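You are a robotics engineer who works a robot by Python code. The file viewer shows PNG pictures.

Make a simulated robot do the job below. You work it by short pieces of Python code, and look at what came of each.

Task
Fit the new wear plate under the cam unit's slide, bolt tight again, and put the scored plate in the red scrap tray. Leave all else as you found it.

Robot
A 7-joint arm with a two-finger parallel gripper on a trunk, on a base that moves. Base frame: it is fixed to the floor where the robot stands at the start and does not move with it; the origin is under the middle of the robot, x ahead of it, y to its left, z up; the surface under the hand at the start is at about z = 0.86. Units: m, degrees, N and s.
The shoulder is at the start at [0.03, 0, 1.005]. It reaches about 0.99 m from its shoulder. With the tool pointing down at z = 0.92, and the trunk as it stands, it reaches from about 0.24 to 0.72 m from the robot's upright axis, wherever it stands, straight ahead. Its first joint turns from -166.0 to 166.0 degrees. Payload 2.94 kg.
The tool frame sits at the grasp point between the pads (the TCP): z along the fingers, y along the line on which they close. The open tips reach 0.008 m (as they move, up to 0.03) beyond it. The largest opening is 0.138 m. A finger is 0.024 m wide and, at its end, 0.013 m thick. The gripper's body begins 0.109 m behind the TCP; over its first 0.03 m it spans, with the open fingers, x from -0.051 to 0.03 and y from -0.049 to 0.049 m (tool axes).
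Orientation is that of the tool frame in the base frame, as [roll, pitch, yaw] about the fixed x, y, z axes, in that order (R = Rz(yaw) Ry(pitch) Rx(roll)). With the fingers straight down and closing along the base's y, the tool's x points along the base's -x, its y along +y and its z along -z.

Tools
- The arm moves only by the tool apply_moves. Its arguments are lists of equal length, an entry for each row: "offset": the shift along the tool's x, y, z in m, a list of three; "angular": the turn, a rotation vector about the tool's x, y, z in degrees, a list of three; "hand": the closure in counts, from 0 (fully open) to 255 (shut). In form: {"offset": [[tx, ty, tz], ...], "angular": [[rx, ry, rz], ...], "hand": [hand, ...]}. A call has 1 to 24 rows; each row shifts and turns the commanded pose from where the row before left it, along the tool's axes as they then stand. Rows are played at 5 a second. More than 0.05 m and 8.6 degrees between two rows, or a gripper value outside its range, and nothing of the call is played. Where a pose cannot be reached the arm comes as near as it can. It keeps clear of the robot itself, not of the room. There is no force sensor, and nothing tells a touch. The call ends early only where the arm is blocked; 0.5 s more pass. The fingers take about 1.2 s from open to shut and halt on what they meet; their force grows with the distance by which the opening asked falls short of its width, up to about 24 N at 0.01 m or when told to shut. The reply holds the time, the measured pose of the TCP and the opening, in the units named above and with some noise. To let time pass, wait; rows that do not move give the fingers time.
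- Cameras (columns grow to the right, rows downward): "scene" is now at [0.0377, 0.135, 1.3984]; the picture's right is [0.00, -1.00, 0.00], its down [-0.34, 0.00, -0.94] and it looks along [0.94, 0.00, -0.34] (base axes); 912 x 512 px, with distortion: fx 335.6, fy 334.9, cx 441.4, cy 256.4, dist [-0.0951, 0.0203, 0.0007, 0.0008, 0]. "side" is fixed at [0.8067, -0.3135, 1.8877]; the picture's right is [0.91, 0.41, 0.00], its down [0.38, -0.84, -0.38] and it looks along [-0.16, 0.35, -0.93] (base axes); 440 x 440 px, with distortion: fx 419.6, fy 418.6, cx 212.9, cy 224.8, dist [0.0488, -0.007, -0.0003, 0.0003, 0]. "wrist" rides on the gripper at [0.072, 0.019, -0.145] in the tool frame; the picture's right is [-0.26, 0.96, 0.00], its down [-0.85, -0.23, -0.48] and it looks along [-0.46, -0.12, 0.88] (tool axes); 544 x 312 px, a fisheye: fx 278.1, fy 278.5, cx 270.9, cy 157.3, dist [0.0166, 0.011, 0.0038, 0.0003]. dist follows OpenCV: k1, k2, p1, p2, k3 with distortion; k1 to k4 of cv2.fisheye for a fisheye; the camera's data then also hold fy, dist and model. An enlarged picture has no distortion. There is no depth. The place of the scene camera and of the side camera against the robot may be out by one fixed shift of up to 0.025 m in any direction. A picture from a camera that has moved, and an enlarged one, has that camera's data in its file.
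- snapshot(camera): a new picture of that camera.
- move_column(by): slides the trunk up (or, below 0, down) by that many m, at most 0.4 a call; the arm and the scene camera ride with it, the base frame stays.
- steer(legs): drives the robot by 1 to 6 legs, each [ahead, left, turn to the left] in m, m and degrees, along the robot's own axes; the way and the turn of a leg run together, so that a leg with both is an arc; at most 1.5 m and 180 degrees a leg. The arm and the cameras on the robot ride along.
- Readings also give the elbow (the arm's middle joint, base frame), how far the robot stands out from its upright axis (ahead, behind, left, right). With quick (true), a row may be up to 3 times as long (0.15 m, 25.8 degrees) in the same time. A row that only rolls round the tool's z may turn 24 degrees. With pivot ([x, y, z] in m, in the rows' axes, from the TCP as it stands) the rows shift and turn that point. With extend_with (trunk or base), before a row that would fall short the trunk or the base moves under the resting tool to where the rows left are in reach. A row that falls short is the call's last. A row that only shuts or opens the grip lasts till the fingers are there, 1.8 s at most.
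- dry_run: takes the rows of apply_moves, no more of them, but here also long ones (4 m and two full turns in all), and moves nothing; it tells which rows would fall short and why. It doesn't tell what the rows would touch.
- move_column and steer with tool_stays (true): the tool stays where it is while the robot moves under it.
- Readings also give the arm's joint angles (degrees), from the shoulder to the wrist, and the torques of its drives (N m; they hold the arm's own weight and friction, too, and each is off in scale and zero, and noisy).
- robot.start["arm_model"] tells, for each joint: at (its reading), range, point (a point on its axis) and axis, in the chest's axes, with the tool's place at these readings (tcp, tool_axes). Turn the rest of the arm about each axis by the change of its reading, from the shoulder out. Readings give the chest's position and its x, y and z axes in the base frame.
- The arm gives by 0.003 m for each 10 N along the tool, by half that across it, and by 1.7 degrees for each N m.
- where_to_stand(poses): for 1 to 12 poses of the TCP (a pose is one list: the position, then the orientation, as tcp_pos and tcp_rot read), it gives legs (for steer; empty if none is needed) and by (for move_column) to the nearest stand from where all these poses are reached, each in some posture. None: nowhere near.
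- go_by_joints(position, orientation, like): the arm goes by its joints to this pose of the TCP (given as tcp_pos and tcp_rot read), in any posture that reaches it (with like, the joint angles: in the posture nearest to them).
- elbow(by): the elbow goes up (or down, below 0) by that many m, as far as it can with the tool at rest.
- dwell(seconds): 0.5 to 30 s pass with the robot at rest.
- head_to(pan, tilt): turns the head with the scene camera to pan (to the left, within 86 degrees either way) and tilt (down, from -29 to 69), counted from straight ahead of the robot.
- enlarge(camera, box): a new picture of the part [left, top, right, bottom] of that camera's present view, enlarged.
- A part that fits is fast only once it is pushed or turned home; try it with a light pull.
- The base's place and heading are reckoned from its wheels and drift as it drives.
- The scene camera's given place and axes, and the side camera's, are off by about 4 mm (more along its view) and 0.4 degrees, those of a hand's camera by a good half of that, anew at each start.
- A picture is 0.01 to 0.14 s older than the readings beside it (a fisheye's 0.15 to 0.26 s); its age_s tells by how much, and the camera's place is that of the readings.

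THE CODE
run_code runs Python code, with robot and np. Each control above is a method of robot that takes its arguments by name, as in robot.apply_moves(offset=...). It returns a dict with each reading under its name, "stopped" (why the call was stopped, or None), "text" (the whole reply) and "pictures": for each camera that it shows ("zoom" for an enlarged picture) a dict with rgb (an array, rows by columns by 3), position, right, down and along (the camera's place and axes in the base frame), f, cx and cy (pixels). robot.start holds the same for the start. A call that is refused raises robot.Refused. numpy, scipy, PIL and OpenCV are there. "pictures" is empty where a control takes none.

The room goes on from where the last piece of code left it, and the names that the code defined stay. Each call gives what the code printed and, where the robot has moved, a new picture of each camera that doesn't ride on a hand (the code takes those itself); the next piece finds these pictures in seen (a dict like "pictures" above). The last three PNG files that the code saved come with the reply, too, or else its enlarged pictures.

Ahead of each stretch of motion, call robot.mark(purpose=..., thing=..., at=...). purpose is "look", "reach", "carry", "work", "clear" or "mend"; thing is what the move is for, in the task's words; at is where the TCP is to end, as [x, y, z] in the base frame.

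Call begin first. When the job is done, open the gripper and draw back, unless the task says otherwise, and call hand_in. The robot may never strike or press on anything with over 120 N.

Request:
begin()

```text
The code runs in /workdir/runs/start0.
time: 0.0
tcp_pos: [0.24, 0.3315, 1.071]
tcp_rot: [179.9, -0.1, -180.0]
width: 0.1379
joint angles: [-58.7, 1.1, -1.1, 97.8, 0.0, 81.1, 57.6]
joint torques: [-0.19, -9.75, 0.08, -8.79, 0.11, 0.01, 0.06]
elbow: [0.0531, 0.0351, 1.3651]
trunk travel left (down, up): [-0.225, 0.229]
robot x, y, heading: [-0.0008, 0.0006, 0.2]
stands out: [0.291, 0.283, 0.425, 0.283]
chest position: [-0.0001, 0.0002, 1.0041]
chest axes: [[1.0, 0.0, 0.0], [0.0, 1.0, 0.0], [0.0, 0.0, 1.0]]
head pan, tilt: [0.0, 20.1]
at 0 s; pictures: scene, side
```

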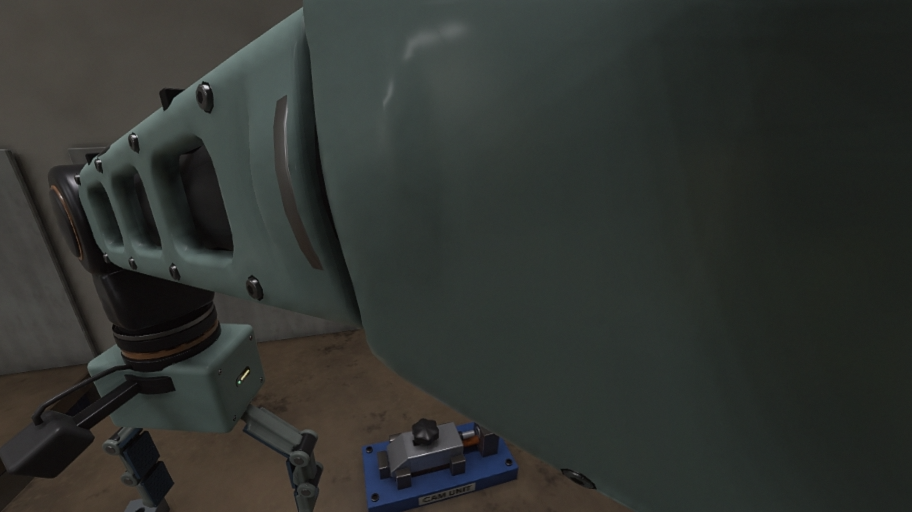

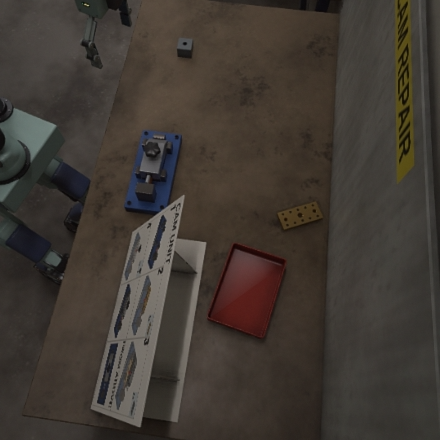

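```python
import json
print(robot.start.keys())
print(robot.start["arm_model"])
for k,v in robot.start["pictures"].items():
    print(k,{a:b for a,b in v.items() if a!='rgb'})
from PIL import Image
def save(p,name):
    Image.fromarray(np.asarray(p['rgb']).astype('uint8')).save(name)
r=robot.enlarge(camera="side",box=[80,185,220,435]); save(r['pictures']['zoom'],'a.png'); print({a:b for a,b in r['pictures']['zoom'].items() if a!='rgb'})
r=robot.enlarge(camera="side",box=[105,120,205,220]); save(r['pictures']['zoom'],'b.png')
r=robot.enlarge(camera="scene",box=[350,400,530,512]); save(r['pictures']['zoom'],'c.png')
```

```text
dict_keys(['stopped', 'text', 'time', 'tcp_pos', 'tcp_rot', 'width', 'joint angles', 'joint torques', 'elbow', 'trunk travel left (down, up)', 'robot x, y, heading', 'stands out', 'chest position', 'chest axes', 'head pan, tilt', 'pictures', 'arm_model'])
{'at': [-58.72, 1.14, -1.07, 97.78, 0.03, 81.07, 57.65], 'range': [[-164.0, 164.0], [-84.0, 118.0], [-147.0, 147.0], [2.0, 147.0], [-164.0, 164.0], [-115.0, 115.0], [-172.0, 172.0]], 'point': [[0.03, 0.0, -0.14], [0.03, 0.0, 0.0], [0.0311, 0.0018, 0.108], [0.052, 0.035, 0.3592], [0.1141, 0.133, 0.3757], [0.2399, 0.3316, 0.3387], [0.2399, 0.3316, 0.2687]], 'axis': [[0.0, 0.0, -1.0], [-0.8546, 0.5192, 0.0], [0.0104, 0.0171, 0.9998], [-0.8448, 0.5351, -0.0004], [0.5287, 0.8345, -0.1551], [-0.8447, 0.5352, 0.0001], [0.0, 0.0001, -1.0]], 'slides': [False, False, False, False, False, False, False], 'tcp': [0.2399, 0.3316, 0.0667], 'tool_axes': [[-1.0, 0.0001, 0.0], [0.0001, 1.0, 0.0001], [0.0, 0.0001, -1.0]]}
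scene {'position': array([0.0377, 0.135 , 1.3984]), 'right': array([ 0., -1.,  0.]), 'down': array([-0.3429,  0.    , -0.9394]), 'along': array([ 0.9394,  0.    , -0.3429]), 'f': 335.6, 'cx': 441.4, 'cy': 256.4, 'fy': 334.9, 'dist': array([-0.0951,  0.0203,  0.0007,  0.0008,  0.    ]), 'model': 'radial', 'age_s': 0.044}
wrist {'position': array([0.169 , 0.3515, 1.2165]), 'right': array([0.2617, 0.9651, 0.0027]), 'down': array([ 0.8486, -0.2315,  0.4757]), 'along': array([ 0.4597, -0.1222, -0.8796]), 'f': 278.1, 'cx': 270.9, 'cy': 157.3, 'fy': 278.5, 'dist': array([0.0166, 0.011 , 0.0038, 0.0003]), 'model': 'fisheye', 'age_s': 0.169}
side {'position': array([ 0.8067, -0.3135,  1.8877]), 'right': array([0.9108, 0.4129, 0.    ]), 'down': array([ 0.382 , -0.8427, -0.3794]), 'along': array([-0.1567,  0.3456, -0.9252]), 'f': 419.6, 'cx': 212.9, 'cy': 224.8, 'fy': 418.6, 'dist': array([ 0.0488, -0.007 , -0.0003,  0.0003,  0.    ]), 'model': 'radial', 'age_s': 0.025}
{'position': array([ 0.8067, -0.3135,  1.8877]), 'right': array([0.9108, 0.4129, 0.    ]), 'down': array([ 0.382 , -0.8427, -0.3794]), 'along': array([-0.1567,  0.3456, -0.9252]), 'f': 743.8, 'cx': 330.9, 'cy': 70.6, 'age_s': 0.025}
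at 0 s; pictures: a.png, b.png, c.png
```

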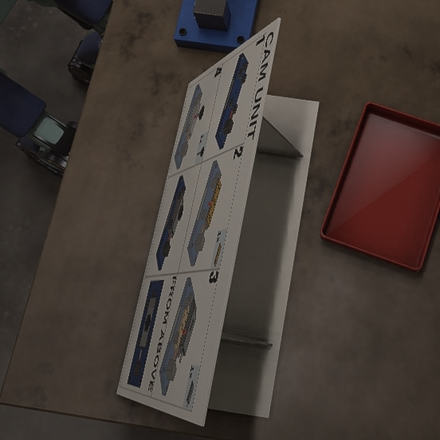

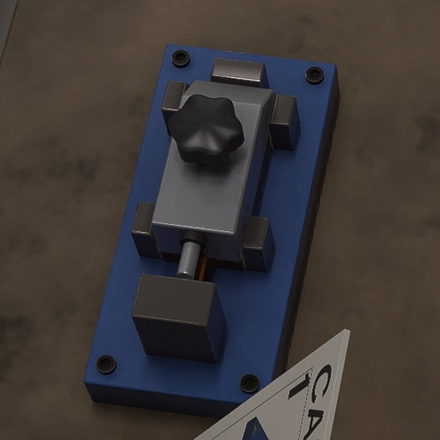

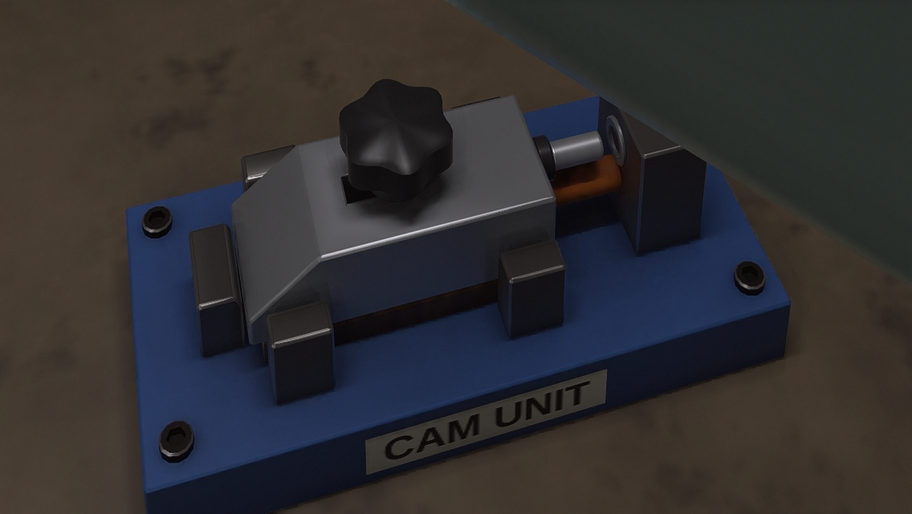

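```python
import cv2
def Z(cam,box,name=None):
    r=robot.enlarge(camera=cam,box=box); p=r['pictures']['zoom']
    if name: save(p,name)
    return p
def proj(p,X):
    X=np.atleast_2d(np.array(X,float))-p['position']
    c=np.stack([X@p['right'],X@p['down'],X@p['along']],1)
    x=c[:,0]/c[:,2]; y=c[:,1]/c[:,2]
    fy=p.get('fy',p['f'])
    if 'dist' in p and p.get('model')=='radial':
        k1,k2,p1,p2,k3=p['dist']; r2=x*x+y*y; s=1+k1*r2+k2*r2**2+k3*r2**3
        x,y=x*s+2*p1*x*y+p2*(r2+2*x*x), y*s+p1*(r2+2*y*y)+2*p2*x*y
    elif 'dist' in p and p.get('model')=='fisheye':
        k=p['dist']; r=np.hypot(c[:,0],c[:,1]); th=np.arctan2(r,c[:,2]); td=th*(1+k[0]*th**2+k[1]*th**4+k[2]*th**6+k[3]*th**8)
        x=c[:,0]/np.maximum(r,1e-12)*td; y=c[:,1]/np.maximum(r,1e-12)*td
    return np.stack([x*p['f']+p['cx'],y*fy+p['cy']],1)
def ray(p,uv):
    uv=np.atleast_2d(np.array(uv,float)); fy=p.get('fy',p['f'])
    K=np.array([[p['f'],0,p['cx']],[0,fy,p['cy']],[0,0,1]])
    if 'dist' in p and p.get('model')=='radial':
        n=cv2.undistortPointsIter(uv.reshape(-1,1,2),K,np.array(p['dist']),None,None,(3,100,1e-10)).reshape(-1,2)
    elif 'dist' in p and p.get('model')=='fisheye':
        n=cv2.fisheye.undistortPoints(uv.reshape(-1,1,2),K,np.array(p['dist']).reshape(4,1)).reshape(-1,2)
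    else:
        n=np.stack([(uv[:,0]-p['cx'])/p['f'],(uv[:,1]-p['cy'])/fy],1)
    d=n[:,0:1]*p['right']+n[:,1:2]*p['down']+p['along']
    return d/np.linalg.norm(d,axis=1,keepdims=True)
def onz(p,uv,z):
    d=ray(p,uv); t=(z-p['position'][2])/d[:,2]
    return p['position']+d*t[:,None]
def tri(obs):
    A=np.zeros((3,3));b=np.zeros(3)
    for p,uv in obs:
        d=ray(p,uv)[0]; M=np.eye(3)-np.outer(d,d); A+=M; b+=M@p['position']
    X=np.linalg.solve(A,b)
    return X,[float(np.linalg.norm(np.cross(X-p['position'],ray(p,uv)[0]))) for p,uv in obs]
side=robot.start['pictures']['side']
# sign corners in side picture: TL,TR,BR,BL
pa=Z('side',[80,185,220,435])
src=np.array([[279,17],[204,427],[117,394],[188,85]],float)
dirs=ray(pa,src)
tiles=[]
for (l,t) in [(120,190),(110,240),(95,290),(88,335),(80,360)]:
    tiles.append(Z('side',[l,t,l+74,t+74]))
W,H=1400,900
dst=np.array([[0,0],[W,0],[W,H],[0,H]],np.float32)
acc=np.zeros((H,W,3));wt=np.zeros((H,W,1))
for tl in tiles:
    s=proj(tl,tl['position']+dirs).astype(np.float32)
    M=cv2.getPerspectiveTransform(s,dst)
    im=cv2.warpPerspective(np.asarray(tl['rgb']).astype(np.float32),M,(W,H),flags=cv2.INTER_CUBIC)
    m=cv2.warpPerspective(np.ones(tl['rgb'].shape[:2],np.float32),M,(W,H))[...,None]>0.999
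    acc+=im*m;wt+=m
out=np.clip(acc/np.maximum(wt,1)*1.8,0,255).astype('uint8')
Image.fromarray(out).save('a.png')
w=robot.snapshot(camera='wrist')['pictures']['wrist']; save(w,'b.png')
Z('side',[265,180,335,250],'c.png')
```

```text
at 0 s; pictures: a.png, b.png, c.png
```

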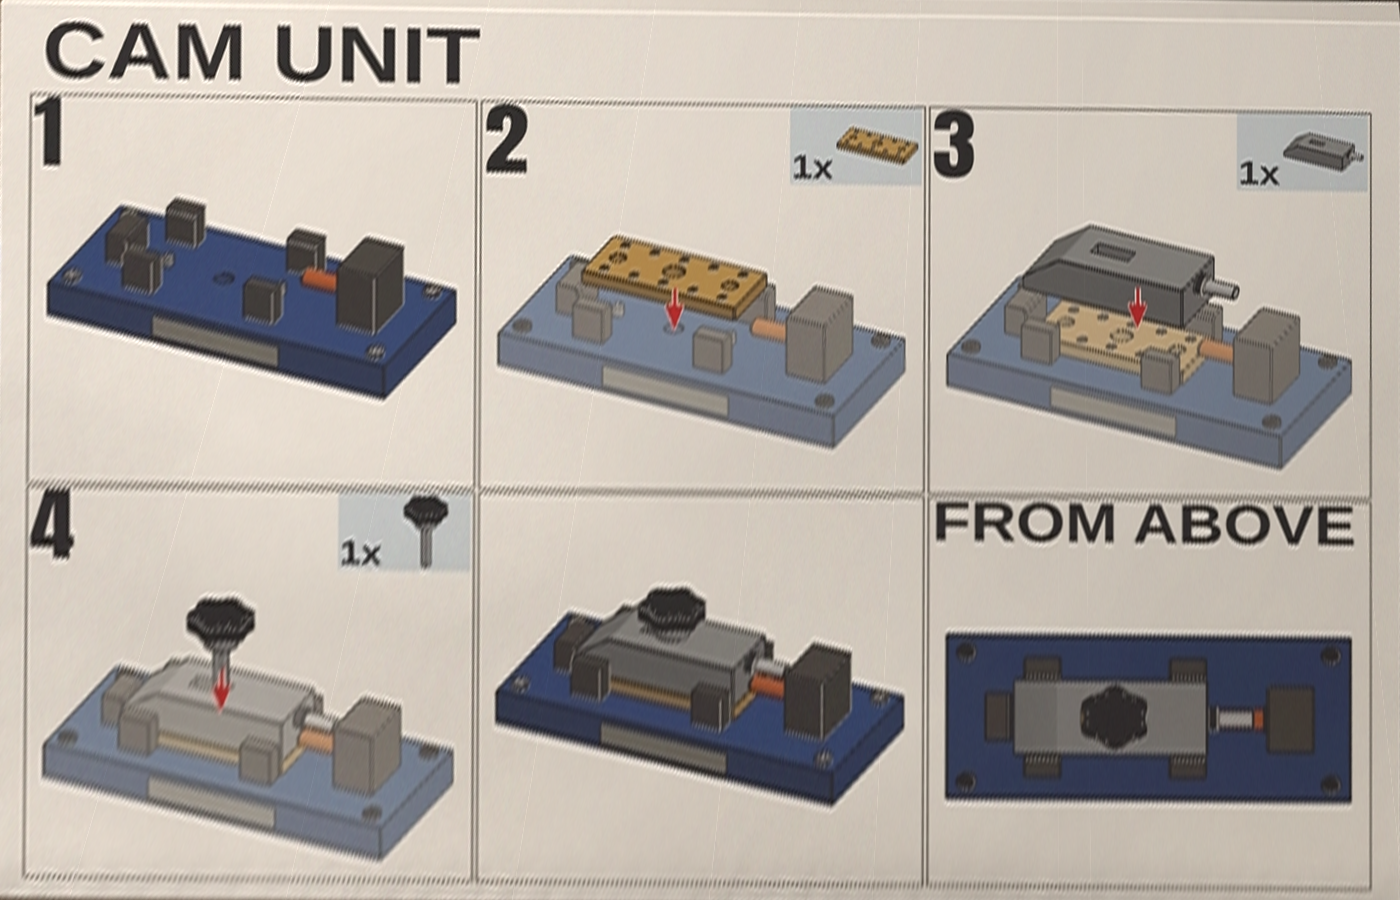

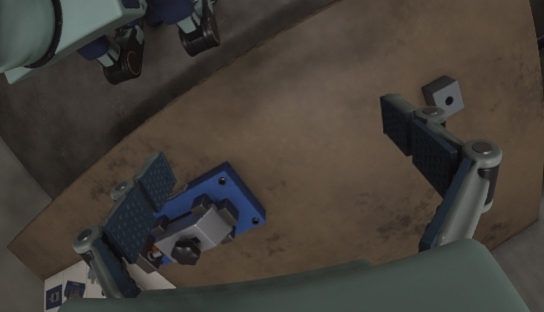

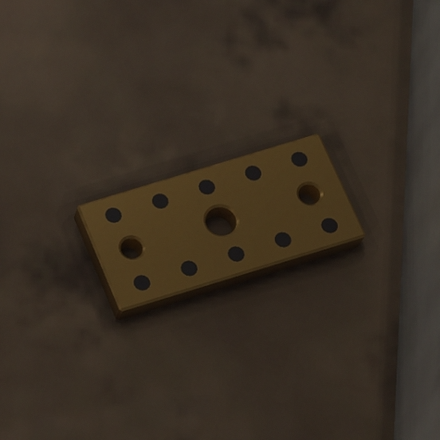

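```python
pS=Z('side',[115,125,205,215],'a.png')
pC=Z('scene',[355,410,525,512],'b.png')
pW=Z('wrist',[135,150,275,290],'c.png')
for p in (pS,pC,pW): print(p['rgb'].shape,{a:b for a,b in p.items() if a!='rgb'})
```

```text
(440, 440, 3) {'position': array([ 0.8067, -0.3135,  1.8877]), 'right': array([0.9108, 0.4129, 0.    ]), 'down': array([ 0.382 , -0.8427, -0.3794]), 'along': array([-0.1567,  0.3456, -0.9252]), 'f': 2051.6, 'cx': 477.9, 'cy': 487.6, 'age_s': 0.025}
(514, 912, 3) {'position': array([0.0377, 0.135 , 1.3984]), 'right': array([ 0., -1.,  0.]), 'down': array([-0.3429,  0.    , -0.9394]), 'along': array([ 0.9394,  0.    , -0.3429]), 'f': 1500.7, 'cx': 463.8, 'cy': -701.3, 'age_s': 0.044}
(544, 544, 3) {'position': array([0.169 , 0.3515, 1.2165]), 'right': array([0.2617, 0.9651, 0.0027]), 'down': array([ 0.8486, -0.2315,  0.4757]), 'along': array([ 0.4597, -0.1222, -0.8796]), 'f': 922.4, 'cx': 529.1, 'cy': 26.8, 'age_s': 0.169}
at 0 s; pictures: a.png, b.png, c.png
```

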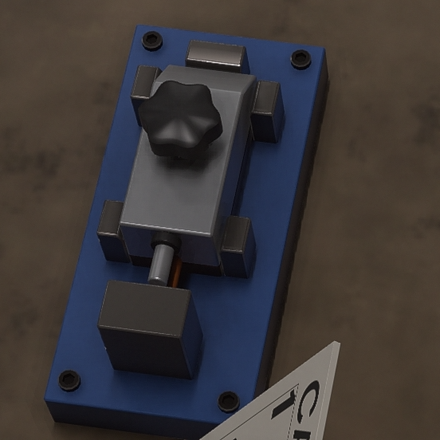

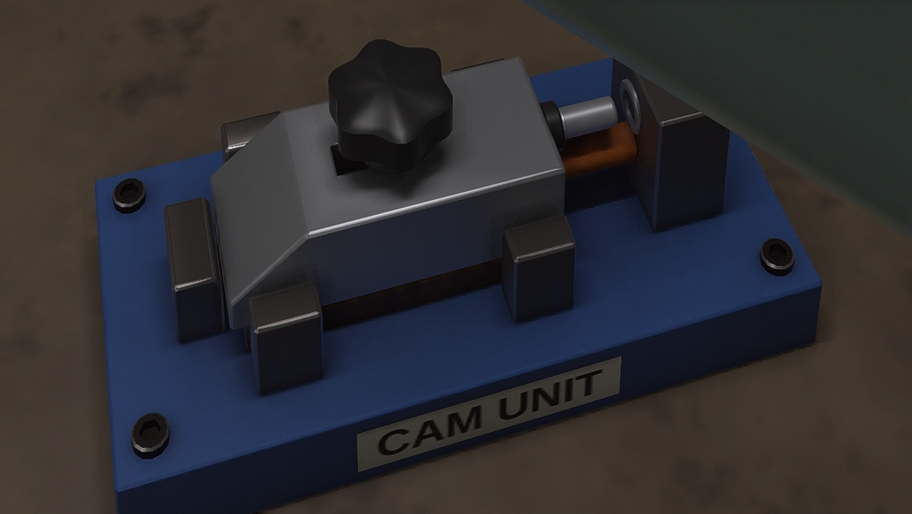

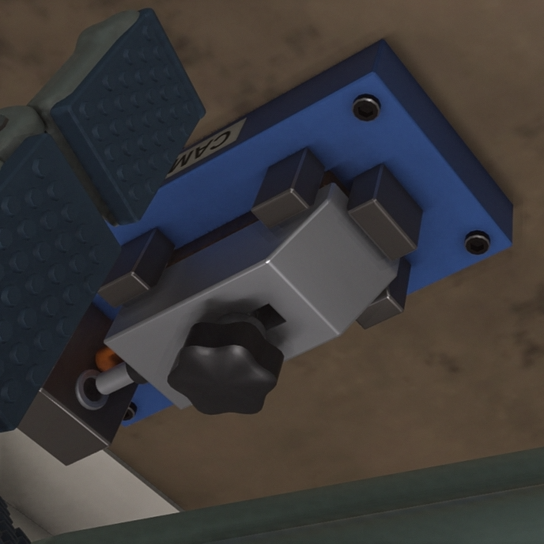

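```python
np.set_printoptions(precision=4,suppress=True,linewidth=150)
pts={'nl':((150,432),(151,40),(366,106)),'fl':((129,192),(301,58),(477,242)),'nr':((777,254),(69,380),None),
'slide_nr':((563,170),(121,224),(105,341)),'slide_nl':((308,236),None,(268,262)),'slide_fr':((521,59),(213,236),None),'slide_fl':((285,110),None,(338,335)),
'knob':((390,88),(180,115),(222,380)),'base_nl':((117,491),(136,26),(374,71)),'base_fl':((95,182),(326,48),(513,242)),'base_nl_bot':(None,None,(385,39))}
for k,(c,s,w_) in pts.items():
    o={'c':(pC,c),'s':(pS,s),'w':(pW,w_)}
    for pr in ('cs','cw','sw'):
        if all(o[i][1] is not None for i in pr):
            X,e=tri([o[i] for i in pr]); print(k,pr,X,round(e[0],4))
```

```text
nl cs [0.3568 0.2311 0.903 ] 0.0024
nl cw [0.3546 0.2335 0.9024] 0.0032
nl sw [0.3539 0.2321 0.8969] 0.0004
fl cs [0.44   0.2552 0.9033] 0.0023
fl cw [0.4364 0.2568 0.903 ] 0.004
fl sw [0.437  0.256  0.8966] 0.0006
nr cs [0.4173 0.0232 0.9018] 0.0019
slide_nr cs [0.4151 0.0996 0.9443] 0.0018
slide_nr cw [0.416  0.1009 0.9391] 0.0034
slide_nr sw [0.4123 0.101  0.9377] 0.0006
slide_nl cw [0.3907 0.1858 0.9414] 0.0028
slide_fr cs [0.462  0.1127 0.9438] 0.0012
slide_fl cw [0.4368 0.1982 0.942 ] 0.004
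knob cs [0.4236 0.1582 0.9714] 0.0021
knob cw [0.4235 0.1599 0.9672] 0.0039
knob sw [0.4205 0.1595 0.9646] 0.0001
base_nl cs [0.3425 0.2386 0.8986] 0.0026
base_nl cw [0.341  0.2411 0.8984] 0.0024
base_nl sw [0.3403 0.2394 0.8934] 0.001
base_fl cs [0.4481 0.27   0.8983] 0.0022
base_fl cw [0.444  0.2712 0.8988] 0.0039
base_fl sw [0.4453 0.2705 0.892 ] 0.0008
at 0 s; pictures: none, as the robot has not moved
```

```python
pH=Z('side',[150,15,224,89],'a.png')
pHw=Z('wrist',[410,60,480,130],'b.png')
pT=Z('side',[195,235,305,345],'c.png')
pP=Z('side',[263,178,337,252])
print('plate',onz(pP,[[220,218]],0.872))
print('tray',onz(side,[[234,244],[286,260],[264,338],[208,319]],0.885))
print('sign top',onz(side,[[184,195],[141,427]],1.05), 'bottom',onz(side,[[132,232],[91,409],[206,242],[178,421]],0.862))
print('table',onz(side,[[24,414],[140,0],[338,13],[320,438]],0.862))
```

```text
plate [[0.8316 0.1869 0.872 ]]
tray [[ 0.7074  0.0351  0.885 ]
 [ 0.842   0.0497  0.885 ]
 [ 0.862  -0.1489  0.885 ]
 [ 0.7258 -0.1631  0.885 ]]
sign top [[ 0.5767  0.0382  1.05  ]
 [ 0.7093 -0.4095  1.05  ]] bottom [[ 0.4484 -0.0365  0.862 ]
 [ 0.5695 -0.4446  0.862 ]
 [ 0.6366  0.0181  0.862 ]
 [ 0.756  -0.3875  0.862 ]]
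table [[ 0.4409 -0.5119  0.862 ]
 [ 0.0777  0.7071  0.862 ]
 [ 0.6956  0.9212  0.862 ]
 [ 1.0496 -0.2893  0.862 ]]
at 0 s; pictures: a.png, b.png, c.png
```

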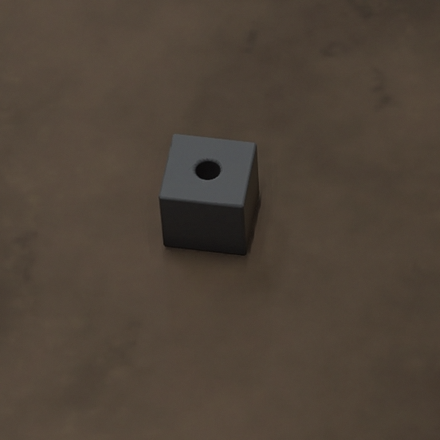

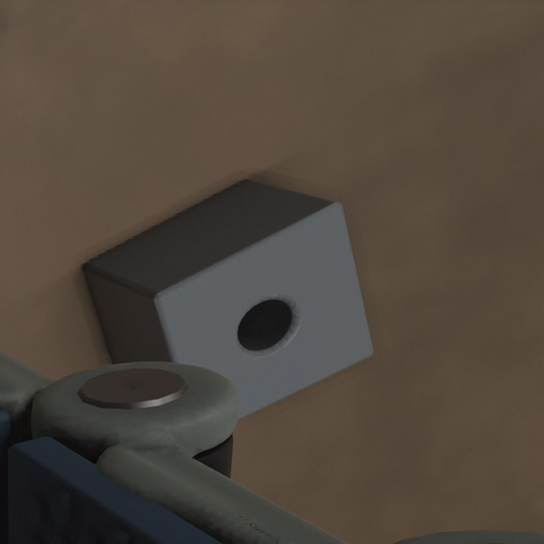

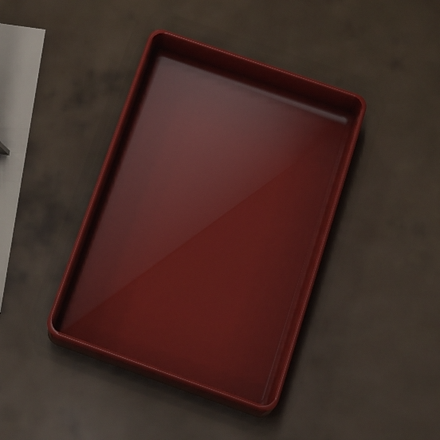

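```python
for n,s,w_ in [('hole',(207.5,169),(268,326)),('top near-right',(160,197),(157,296)),('top near-left',(173,134),(339,202)),('top far-right',(245,206),None),('top far-left',(256,143),(373,354)),('bot near-right',(164,246),(83,266))]:
    if w_: print(n,tri([(pH,s),(pHw,w_)]))
print('table z from base bottom corner', onz(pW,[[385,39]],0.86),onz(pW,[[385,39]],0.87))
for P in ([0.42,0.16,0.955],[0.83,0.187,0.87],[0.78,-0.05,0.89],[0.78,-0.0,0.89],[0.40,0.57,0.93]):
    for yaw in (180,90,-90,0):
        try:
            r=robot.where_to_stand(poses=[P+[180,0,yaw]]); print(P,yaw,r['text'])
        except Exception as e: print(e)
```

```text
hole (array([0.3147, 0.5621, 0.9027]), [0.0019244812017962395, 0.0019244812017962405])
top near-right (array([0.3002, 0.5359, 0.902 ]), [0.0018691288581835022, 0.0018691288581834374])
top near-left (array([0.2881, 0.5759, 0.9027]), [0.0020860665752544566, 0.0020860665752543838])
top far-left (array([0.3295, 0.589 , 0.9016]), [0.002196396458842937, 0.0021963964588428355])
bot near-right (array([0.3002, 0.5352, 0.8696]), [0.0015877930655941448, 0.0015877930655942142])
table z from base bottom corner [[0.3445 0.2389 0.86  ]] [[0.3395 0.242  0.87  ]]
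[0.42, 0.16, 0.955] 180 legs: []
by: 0.0
[0.42, 0.16, 0.955] 90 legs: []
by: 0.0
[0.42, 0.16, 0.955] -90 legs: []
by: 0.0
[0.42, 0.16, 0.955] 0 legs: []
by: 0.0
[0.83, 0.187, 0.87] 180 legs: [[0.3, 0.075, 0.0], [0.0, 0.0, 15.0]]
by: -0.1
[0.83, 0.187, 0.87] 90 legs: [[0.3, 0.075, 0.0], [0.0, 0.0, 15.0]]
by: -0.1
[0.83, 0.187, 0.87] -90 legs: [[0.3, 0.075, 0.0], [0.0, 0.0, 15.0]]
by: -0.1
[0.83, 0.187, 0.87] 0 legs: [[0.3, 0.075, 0.0], [0.0, 0.0, 15.0]]
by: -0.1
[0.78, -0.05, 0.89] 180 legs: [[0.3, -0.075, 0.0]]
by: -0.1
[0.78, -0.05, 0.89] 90 legs: [[0.3, -0.075, 0.0]]
by: -0.1
[0.78, -0.05, 0.89] -90 legs: [[0.3, -0.075, 0.0]]
by: -0.1
[0.78, -0.05, 0.89] 0 legs: [[0.3, -0.075, 0.0]]
by: -0.1
[0.78, -0.0, 0.89] 180 legs: [[0.3, -0.075, 0.0]]
by: -0.1
[0.78, -0.0, 0.89] 90 legs: [[0.3, -0.075, 0.0]]
by: -0.1
[0.78, -0.0, 0.89] -90 legs: [[0.3, -0.075, 0.0]]
by: -0.1
[0.78, -0.0, 0.89] 0 legs: [[0.3, -0.075, 0.0]]
by: -0.1
[0.4, 0.57, 0.93] 180 legs: [[0.075, 0.15, 0.0]]
by: 0.0
[0.4, 0.57, 0.93] 90 legs: [[0.075, 0.15, 0.0]]
by: 0.0
[0.4, 0.57, 0.93] -90 legs: [[0.075, 0.15, 0.0]]
by: 0.0
[0.4, 0.57, 0.93] 0 legs: [[0.075, 0.15, 0.0]]
by: 0.0
at 0 s; pictures: scene, side
```

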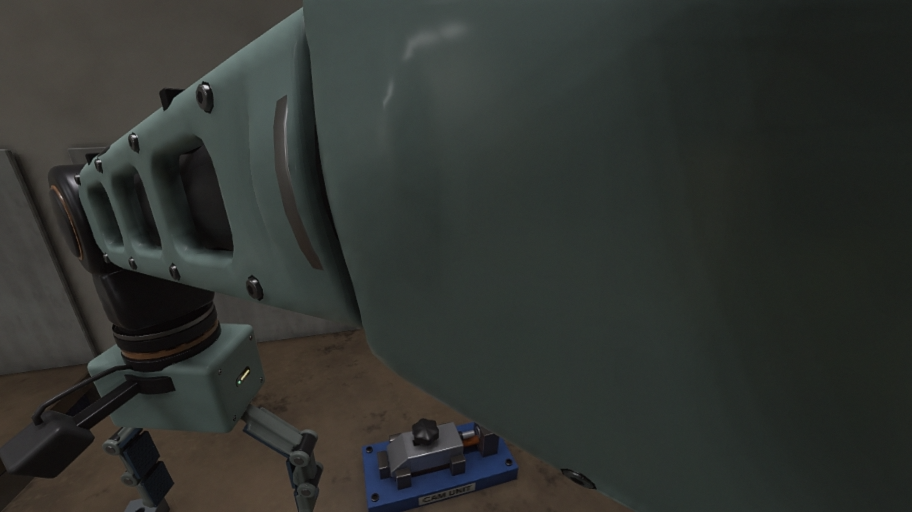

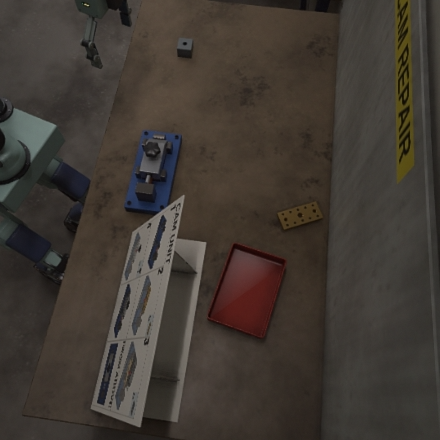

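```python
def bright(p,name,g=2.0):
    Image.fromarray(np.clip(255*(np.asarray(p['rgb'])/255.)**(1/g*1.2)*1.1,0,255).astype('uint8')).save(name)
p1=Z('side',[0,80,220,300]); bright(p1,'a.png')
p2=Z('wrist',[0,0,300,200]); bright(p2,'b.png')
p3=Z('side',[0,260,180,440]); bright(p3,'c.png')
```

```text
at 0 s; pictures: a.png, b.png, c.png
```

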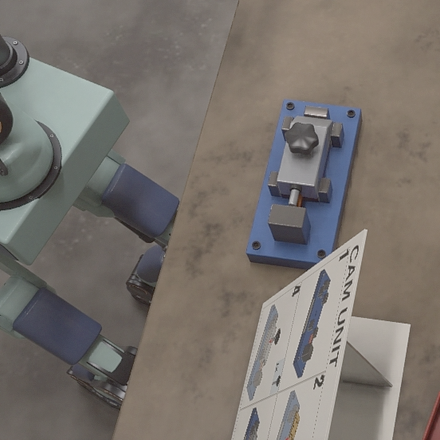

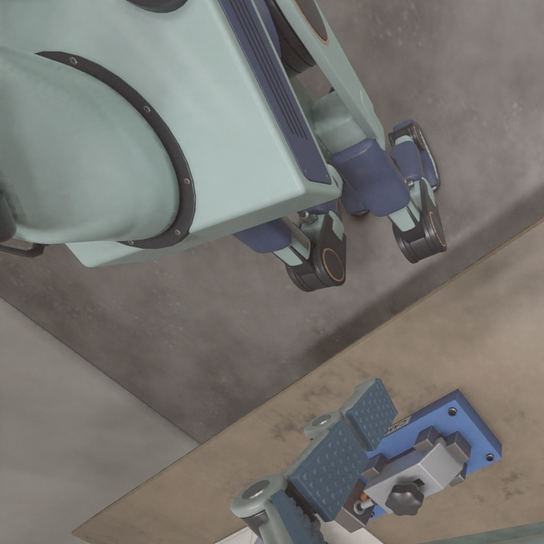

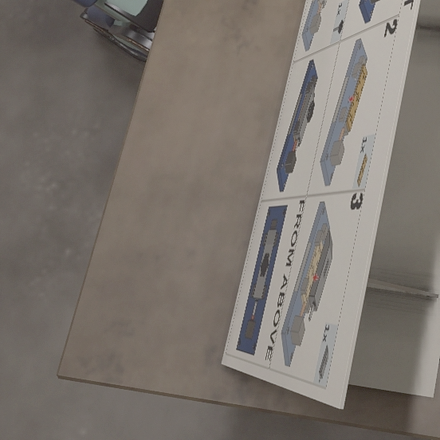

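```python
print('pelvis FL',tri([(p1,(112,92)),(p2,(306,194))]))
print('pelvis FR',tri([(p1,(10,255)),(p2,(86,265))]))
print('pelvis FL low',tri([(p1,(130,121)),(p2,(340,196))]))
from scipy.spatial.transform import Rotation as Rot
AM=robot.start['arm_model']
def fk(q,chest=np.array([0,0,1.0041]),all=False):
    R=np.eye(3);t=np.zeros(3);P=[]
    for i in range(7):
        ax=np.array(AM['axis'][i]);ax=ax/np.linalg.norm(ax);p=np.array(AM['point'][i])
        P.append(R@p+t+chest)
        Ri=Rot.from_rotvec(ax*np.radians(q[i]-AM['at'][i])).as_matrix()
        t=R@(p-Ri@p)+t; R=R@Ri
    X=R@np.array(AM['tcp'])+t+chest; Rt=R@np.array(AM['tool_axes']).T
    return (X,Rt,P) if all else (X,Rt)
print(fk(AM['at']))
best=0
for q4 in np.arange(2,60,1):
    X,Rt,P=fk([0,0,0,q4,0,0,0],all=True); d=np.linalg.norm(P[5]-P[1])
    if q4%6==2: print(q4,d)
# table edges
e=Z('side',[0,0,440,440])
print(onz(side,[[24,414],[140,0],[338,13]],0.87))
print(onz(p2,[[72,537],[544,217]],0.87))
```

```text
pelvis FL (array([0.0963, 0.1661, 0.8623]), [0.004915300291556908, 0.004915300291556768])
pelvis FR (array([ 0.0949, -0.1115,  0.8461]), [0.001576985841261151, 0.0015769858412610826])
pelvis FL low (array([0.096 , 0.1664, 0.7878]), [0.0028496343160289606, 0.0028496343160290755])
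(array([0.2399, 0.3316, 1.0708]), array([[-1.    ,  0.0001,  0.    ],
       [ 0.0001,  1.    ,  0.0001],
       [ 0.    ,  0.0001, -1.    ]]))
2 0.7110784588049349
8 0.7130336619062865
14 0.7130348637990689
20 0.7110820611870802
26 0.7071806096660854
32 0.7013412091392488
38 0.6935798746848189
44 0.6839178929681495
50 0.6723817643374634
56 0.6590031307918425
[[ 0.4438 -0.5103  0.87  ]
 [ 0.0834  0.6991  0.87  ]
 [ 0.6965  0.9116  0.87  ]]
[[ 0.4404 -0.4897  0.87  ]
 [ 0.18    0.3867  0.87  ]]
at 0 s; pictures: 044_zoom.png
```

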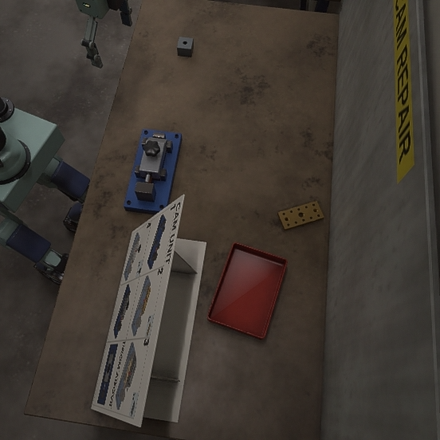

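```python
robot.mark(purpose="look",thing="cam unit and the room under the bench",at=[0.24,0.3315,1.071])
r=robot.head_to(pan=0,tilt=58); print(r['text'])
sc=robot.snapshot(camera='scene')['pictures']['scene']; bright(sc,'a.png')
print({a:b for a,b in sc.items() if a!='rgb'})
```

```text
time: 1.0
tcp_pos: [0.24, 0.3315, 1.071]
tcp_rot: [179.9, -0.1, -180.0]
width: 0.1379
joint angles: [-58.7, 1.1, -1.1, 97.8, 0.0, 81.1, 57.7]
joint torques: [-0.39, -9.73, 0.1, -8.69, 0.1, 0.01, 0.03]
elbow: [0.0531, 0.0351, 1.3651]
trunk travel left (down, up): [-0.225, 0.229]
robot x, y, heading: [-0.0008, 0.0006, 0.2]
stands out: [0.291, 0.283, 0.425, 0.283]
chest position: [-0.0001, 0.0002, 1.0041]
chest axes: [[1.0, 0.0, 0.0], [0.0, 1.0, 0.0], [0.0, 0.0, 1.0]]
head pan, tilt: [0.0, 20.1]
cut short: leg 1
{'position': array([0.0377, 0.135 , 1.3984]), 'right': array([ 0., -1.,  0.]), 'down': array([-0.3429,  0.    , -0.9394]), 'along': array([ 0.9394,  0.    , -0.3429]), 'f': 335.6, 'cx': 441.4, 'cy': 256.4, 'fy': 334.9, 'dist': array([-0.0951,  0.0203,  0.0007,  0.0008,  0.    ]), 'model': 'radial', 'age_s': 0.048}
at 1 s; pictures: scene, side, a.png
```

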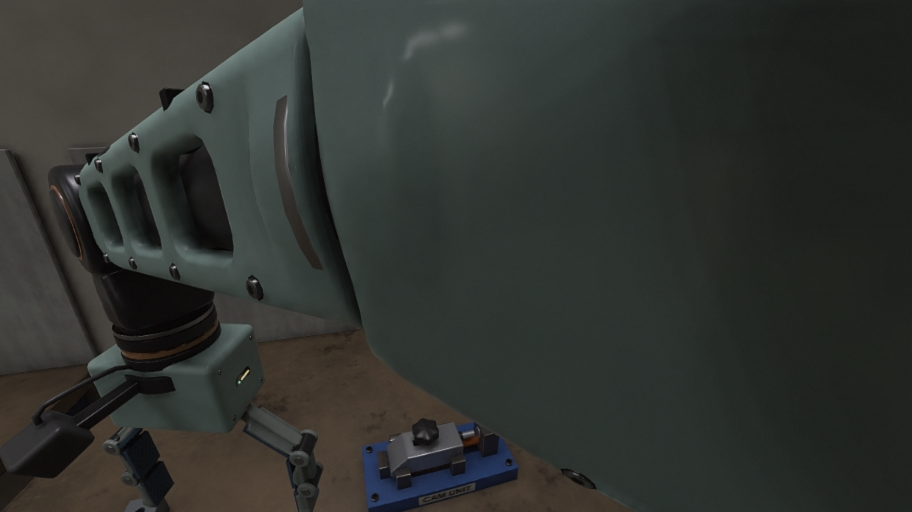

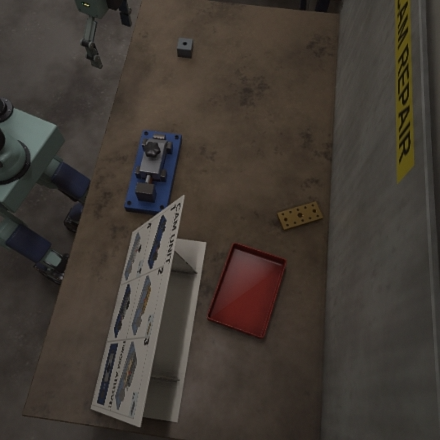

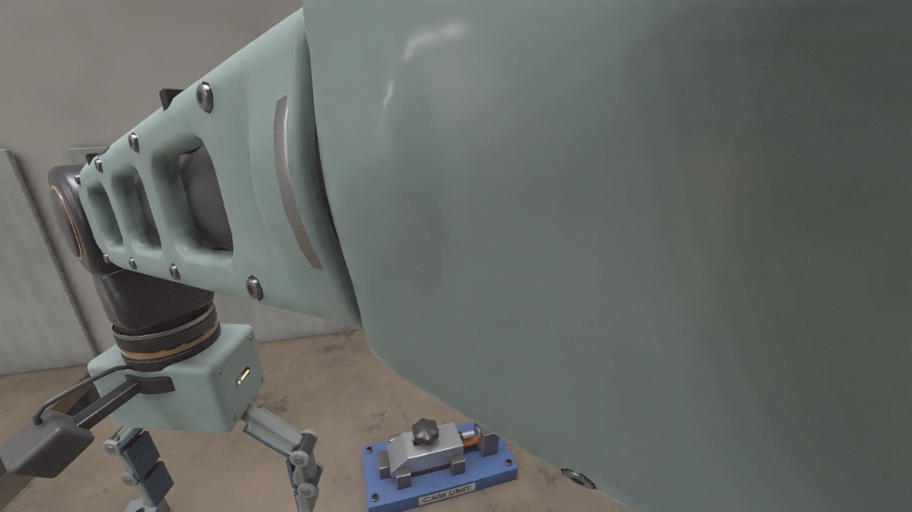

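```python
print(r['stopped'])
R0=np.diag([-1.,1,-1])
def Rz(a): return Rot.from_euler('z',a,degrees=True).as_matrix()
def Rp(psi): return Rz(psi)@R0
def meas(r): return np.array(r['tcp_pos'],float),Rot.from_euler('xyz',r['tcp_rot'],degrees=True).as_matrix()
class St: pass
S=St(); S.p=np.array([0.24,0.3315,1.071]); S.R=Rp(0); S.psi=0.; S.h=0; S.last=r
def rows_of(poses,p=None,R=None):
    p=S.p if p is None else p; R=S.R if R is None else R
    off=[];ang=[];hand=[]
    for (p2,R2,h) in poses:
        off.append((R.T@(p2-p)).tolist()); ang.append(Rot.from_matrix(R.T@R2).as_rotvec(degrees=True).tolist()); hand.append(int(round(h)))
        p,R=p2,R2
    return dict(offset=off,angular=ang,hand=hand)
def ease(n,a=0.25):
    # trapezoid profile, n steps
    t=(np.arange(n)+0.5)/n; v=np.minimum(1,np.minimum(t,1-t)/a); return np.cumsum(v)/v.sum()
def path(wps,vmax=0.04,wmax=7.5,n=None,a=0.2,smooth=0.03):
    # wps: list of (pos,psi,hand); a rounded path through them with an eased speed
    W=np.array([np.r_[S.p,S.psi,S.h]]+[np.r_[w[0],w[1],w[2]] for w in wps],float)
    d=np.maximum(np.linalg.norm(np.diff(W[:,:3],axis=0),axis=1)/vmax,np.abs(np.diff(W[:,3]))/wmax)+1e-6
    s=np.r_[0,np.cumsum(d)]
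    if n is None: n=max(2,int(np.ceil(s[-1]/(1-a))))
    ss=ease(n,a)*s[-1]; hw=smooth/vmax
    out=[]
    for x in ss:
        w=min(hw,x,s[-1]-x); xs=np.linspace(x-w,x+w,9)
        out.append([np.interp(xs,s,W[:,k]).mean() for k in range(5)])
    return [(np.array(o[:3]),o[3],o[4]) for o in out]
def show(r):
    p,R=meas(r); e=Rot.from_matrix(R@S.R.T).as_rotvec(degrees=True)
    print('t',r['time'],'tcp',p,'err mm',np.round((p-S.p)*1000,1),'rot err',np.round(e,2),'w',r['width'],'stopped',r['stopped'])
    print('   q',r['joint angles'],'tau',r['joint torques'],'chest',r['chest position'])
def play(P,verbose=True,**kw):
    for i in range(0,len(P),24):
        ch=P[i:i+24]
        r=robot.apply_moves(**rows_of([(p,Rp(psi),h) for p,psi,h in ch]),**kw)
        S.p,S.psi,S.h=np.array(ch[-1][0]),ch[-1][1],ch[-1][2]; S.R=Rp(S.psi); S.last=r
        if r['stopped']: print(r['text']); break
    if verbose: show(r)
    return r
def dry(P):
    st=max(1,int(np.ceil(len(P)/24))); Q=P[st-1::st]
    if Q[-1] is not P[-1]: Q=Q[:23]+[P[-1]]
    r=robot.dry_run(**rows_of([(p,Rp(psi),h) for p,psi,h in Q])); print(len(P),r['text']); return r
P=path([([0.315,0.034,1.071],-90,110)])
dry(P)
```

```text
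None
16 every row is in reach
at 1 s; pictures: scene, side
```

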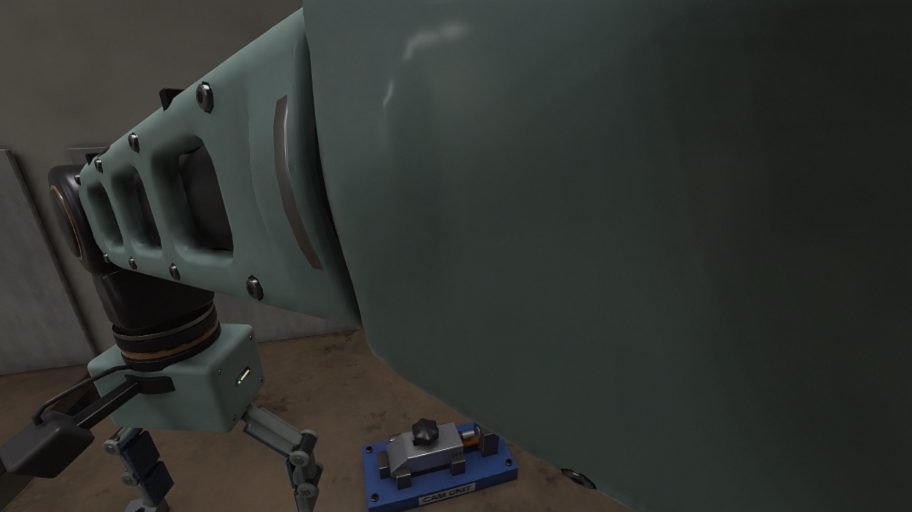

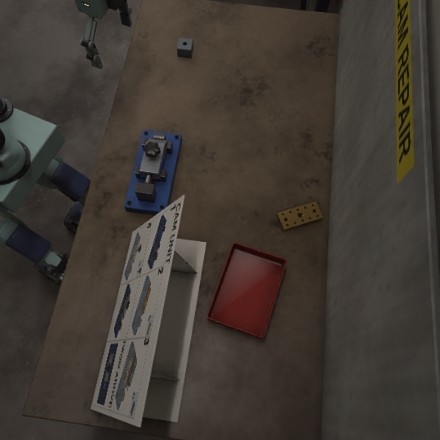

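```python
robot.mark(purpose="reach",thing="bolt of the cam unit",at=[0.315,0.034,1.071])
r=play(P); print(r['elbow'])
r=robot.head_to(pan=0,tilt=58); print(r['text'])
sc=robot.snapshot(camera='scene')['pictures']['scene']; bright(sc,'a.png')
w1=robot.snapshot(camera='wrist')['pictures']['wrist']; bright(w1,'b.png')
print({a:b for a,b in sc.items() if a!='rgb'})
```

```text
t 7.3 tcp [0.3147 0.0347 1.0717] err mm [-0.3  0.7  0.7] rot err [-0.  -0.  -0.1] w 0.0791 stopped None
   q [94.2, 34.2, 130.0, 114.0, -25.5, 89.7, 131.4] tau [-0.54, -3.41, 3.85, -8.22, 0.06, 0.08, 0.05] chest [-0.0001, 0.0003, 1.0036]
[0.0467, -0.1837, 1.3124]
time: 8.8
tcp_pos: [0.3147, 0.0347, 1.0718]
tcp_rot: [180.0, 0.0, 90.0]
width: 0.0791
joint angles: [94.2, 34.2, 130.0, 114.0, -25.5, 89.7, 131.4]
joint torques: [-0.27, -3.23, 4.07, -7.82, 0.06, 0.05, 0.06]
elbow: [0.0467, -0.1837, 1.3124]
trunk travel left (down, up): [-0.225, 0.229]
robot x, y, heading: [-0.0008, 0.0006, 0.2]
stands out: [0.377, 0.283, 0.283, 0.283]
chest position: [-0.0001, 0.0002, 1.0036]
chest axes: [[1.0, 0.0, 0.0], [0.0, 1.0, 0.0], [0.0, 0.0, 1.0]]
head pan, tilt: [0.0, 57.9]
{'position': array([0.0029, 0.135 , 1.3291]), 'right': array([ 0., -1.,  0.]), 'down': array([-0.8474,  0.    , -0.5309]), 'along': array([ 0.5309,  0.    , -0.8474]), 'f': 335.6, 'cx': 441.4, 'cy': 256.4, 'fy': 334.9, 'dist': array([-0.0951,  0.0203,  0.0007,  0.0008,  0.    ]), 'model': 'radial', 'age_s': 0.028}
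at 9 s; pictures: scene, side, a.png, b.png
```

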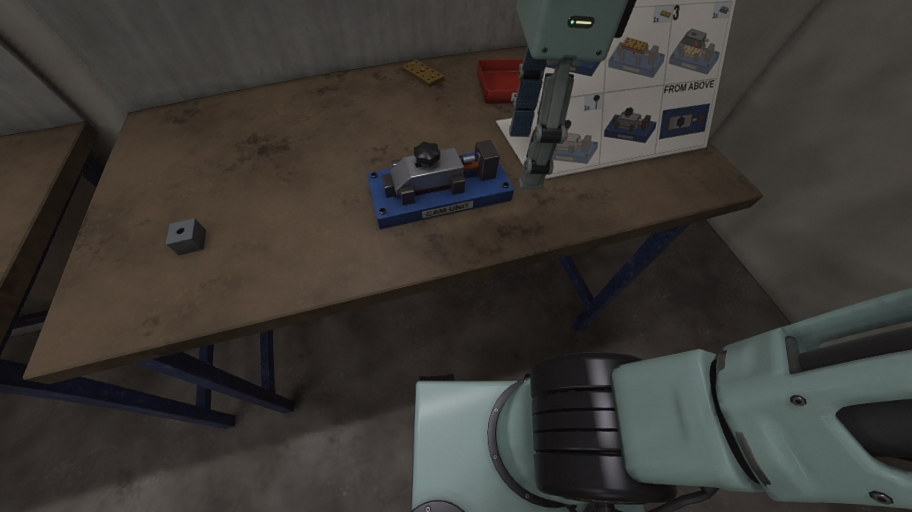

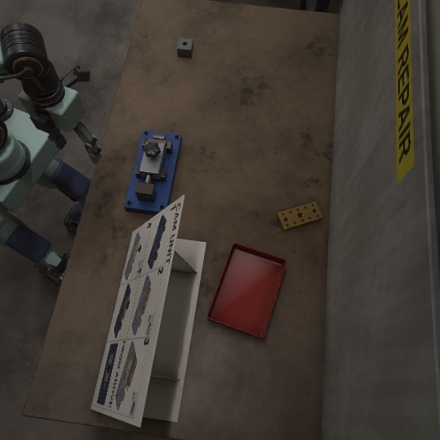

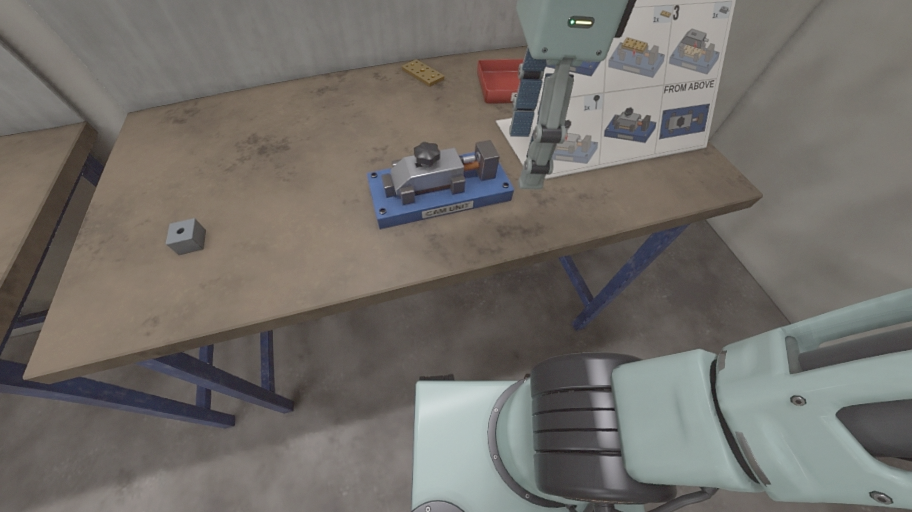

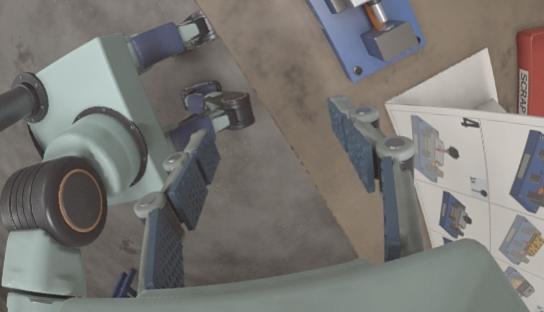

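```python
th=np.radians(16.4); nv=np.array([np.cos(th),np.sin(th),0]); tv=np.array([-np.sin(th),np.cos(th),0])
def nt(X): X=np.atleast_2d(X); return np.c_[X@nv,X@tv,X[:,2]]
print('feet',nt(onz(sc,[[293,410],[577,330]],0.0)))
print('edge',nt(onz(sc,[[23,378],[400,288],[762,197]],0.868)))
print('knee R',nt(tri([(w1,(240,110)),(p2,(322,272))])[0]),'knee L',nt(tri([(w1,(203,28)),(p2,(420,242))])[0]))
print('pelvis FL',tri([(w1,(100,38)),(p2,(306,194)),(sc,(416,382))]))
zP=Z('scene',[385,40,535,120],'a.png')
zS=Z('scene',[480,0,760,190],'b.png')
zU=Z('scene',[360,130,520,230],'c.png')
```

```text
feet [[ 0.3452  0.6183  0.    ]
 [ 0.3313 -0.5471  0.    ]]
edge [[ 0.2903  0.6908  0.868 ]
 [ 0.281   0.1243  0.868 ]
 [ 0.2724 -0.6085  0.868 ]]
knee R [[ 0.1189 -0.1828  0.3722]] knee L [[0.1933 0.091  0.444 ]]
pelvis FL (array([0.0986, 0.1661, 0.8531]), [0.002561405001022618, 0.001579142679242893, 0.0039058199640629168])
at 9 s; pictures: a.png, b.png, c.png
```

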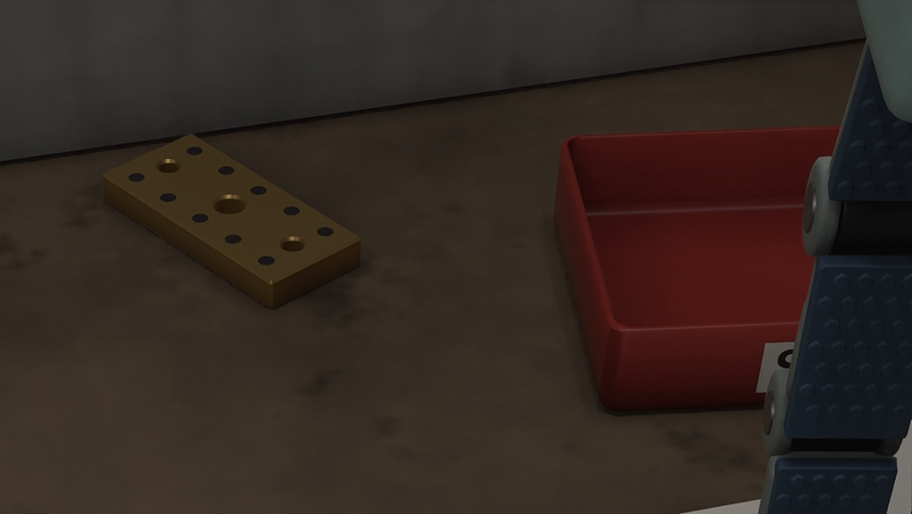

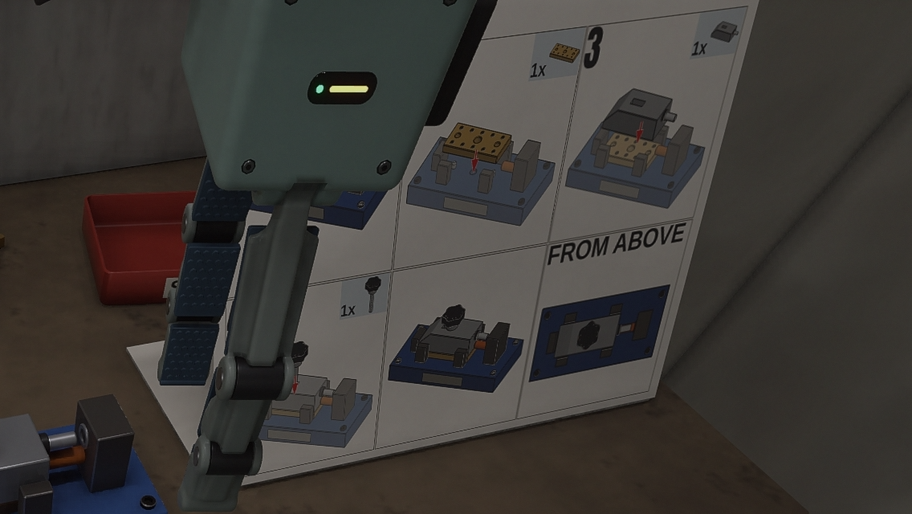

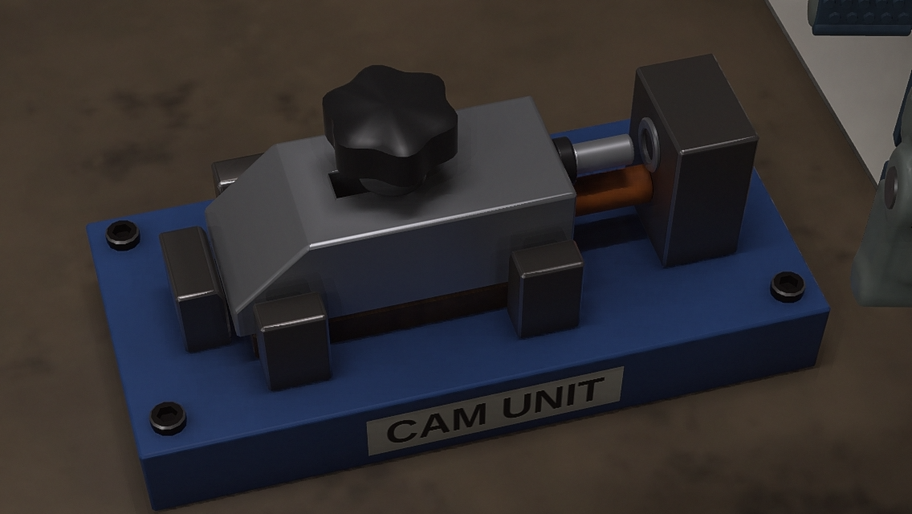

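```python
print('plate',tri([(zP,(229,204)),(pP,(220,218))]))
robot.mark(purpose="reach",thing="bolt of the cam unit",at=[0.42,0.16,1.071])
r=robot.steer(legs=[[0.134,0.028,16.2]]); print(r['text'])
S.last=r
w2=robot.snapshot(camera='wrist')['pictures']['wrist']; bright(w2,'b.png')
```

```text
plate (array([0.8315, 0.1816, 0.8857]), [0.0012415556391841328, 0.0012415556391839366])
time: 10.2
tcp_pos: [0.4201, 0.1649, 1.072]
tcp_rot: [-180.0, 0.1, 105.7]
width: 0.0791
joint angles: [94.2, 34.2, 130.0, 113.9, -25.5, 89.8, 131.4]
joint torques: [0.08, -2.63, 4.17, -7.84, 0.03, -0.07, 0.09]
elbow: [0.2174, -0.1247, 1.3149]
trunk travel left (down, up): [-0.225, 0.229]
robot x, y, heading: [0.1258, 0.0462, 15.8]
stands out: [0.378, 0.283, 0.283, 0.283]
chest position: [0.1262, 0.0455, 1.0055]
chest axes: [[0.9624, 0.2718, -0.0001], [-0.2718, 0.9624, 0.0], [0.0001, 0.0001, 1.0]]
head pan, tilt: [0.0, 57.9]
at 10 s; pictures: scene, side, b.png
```

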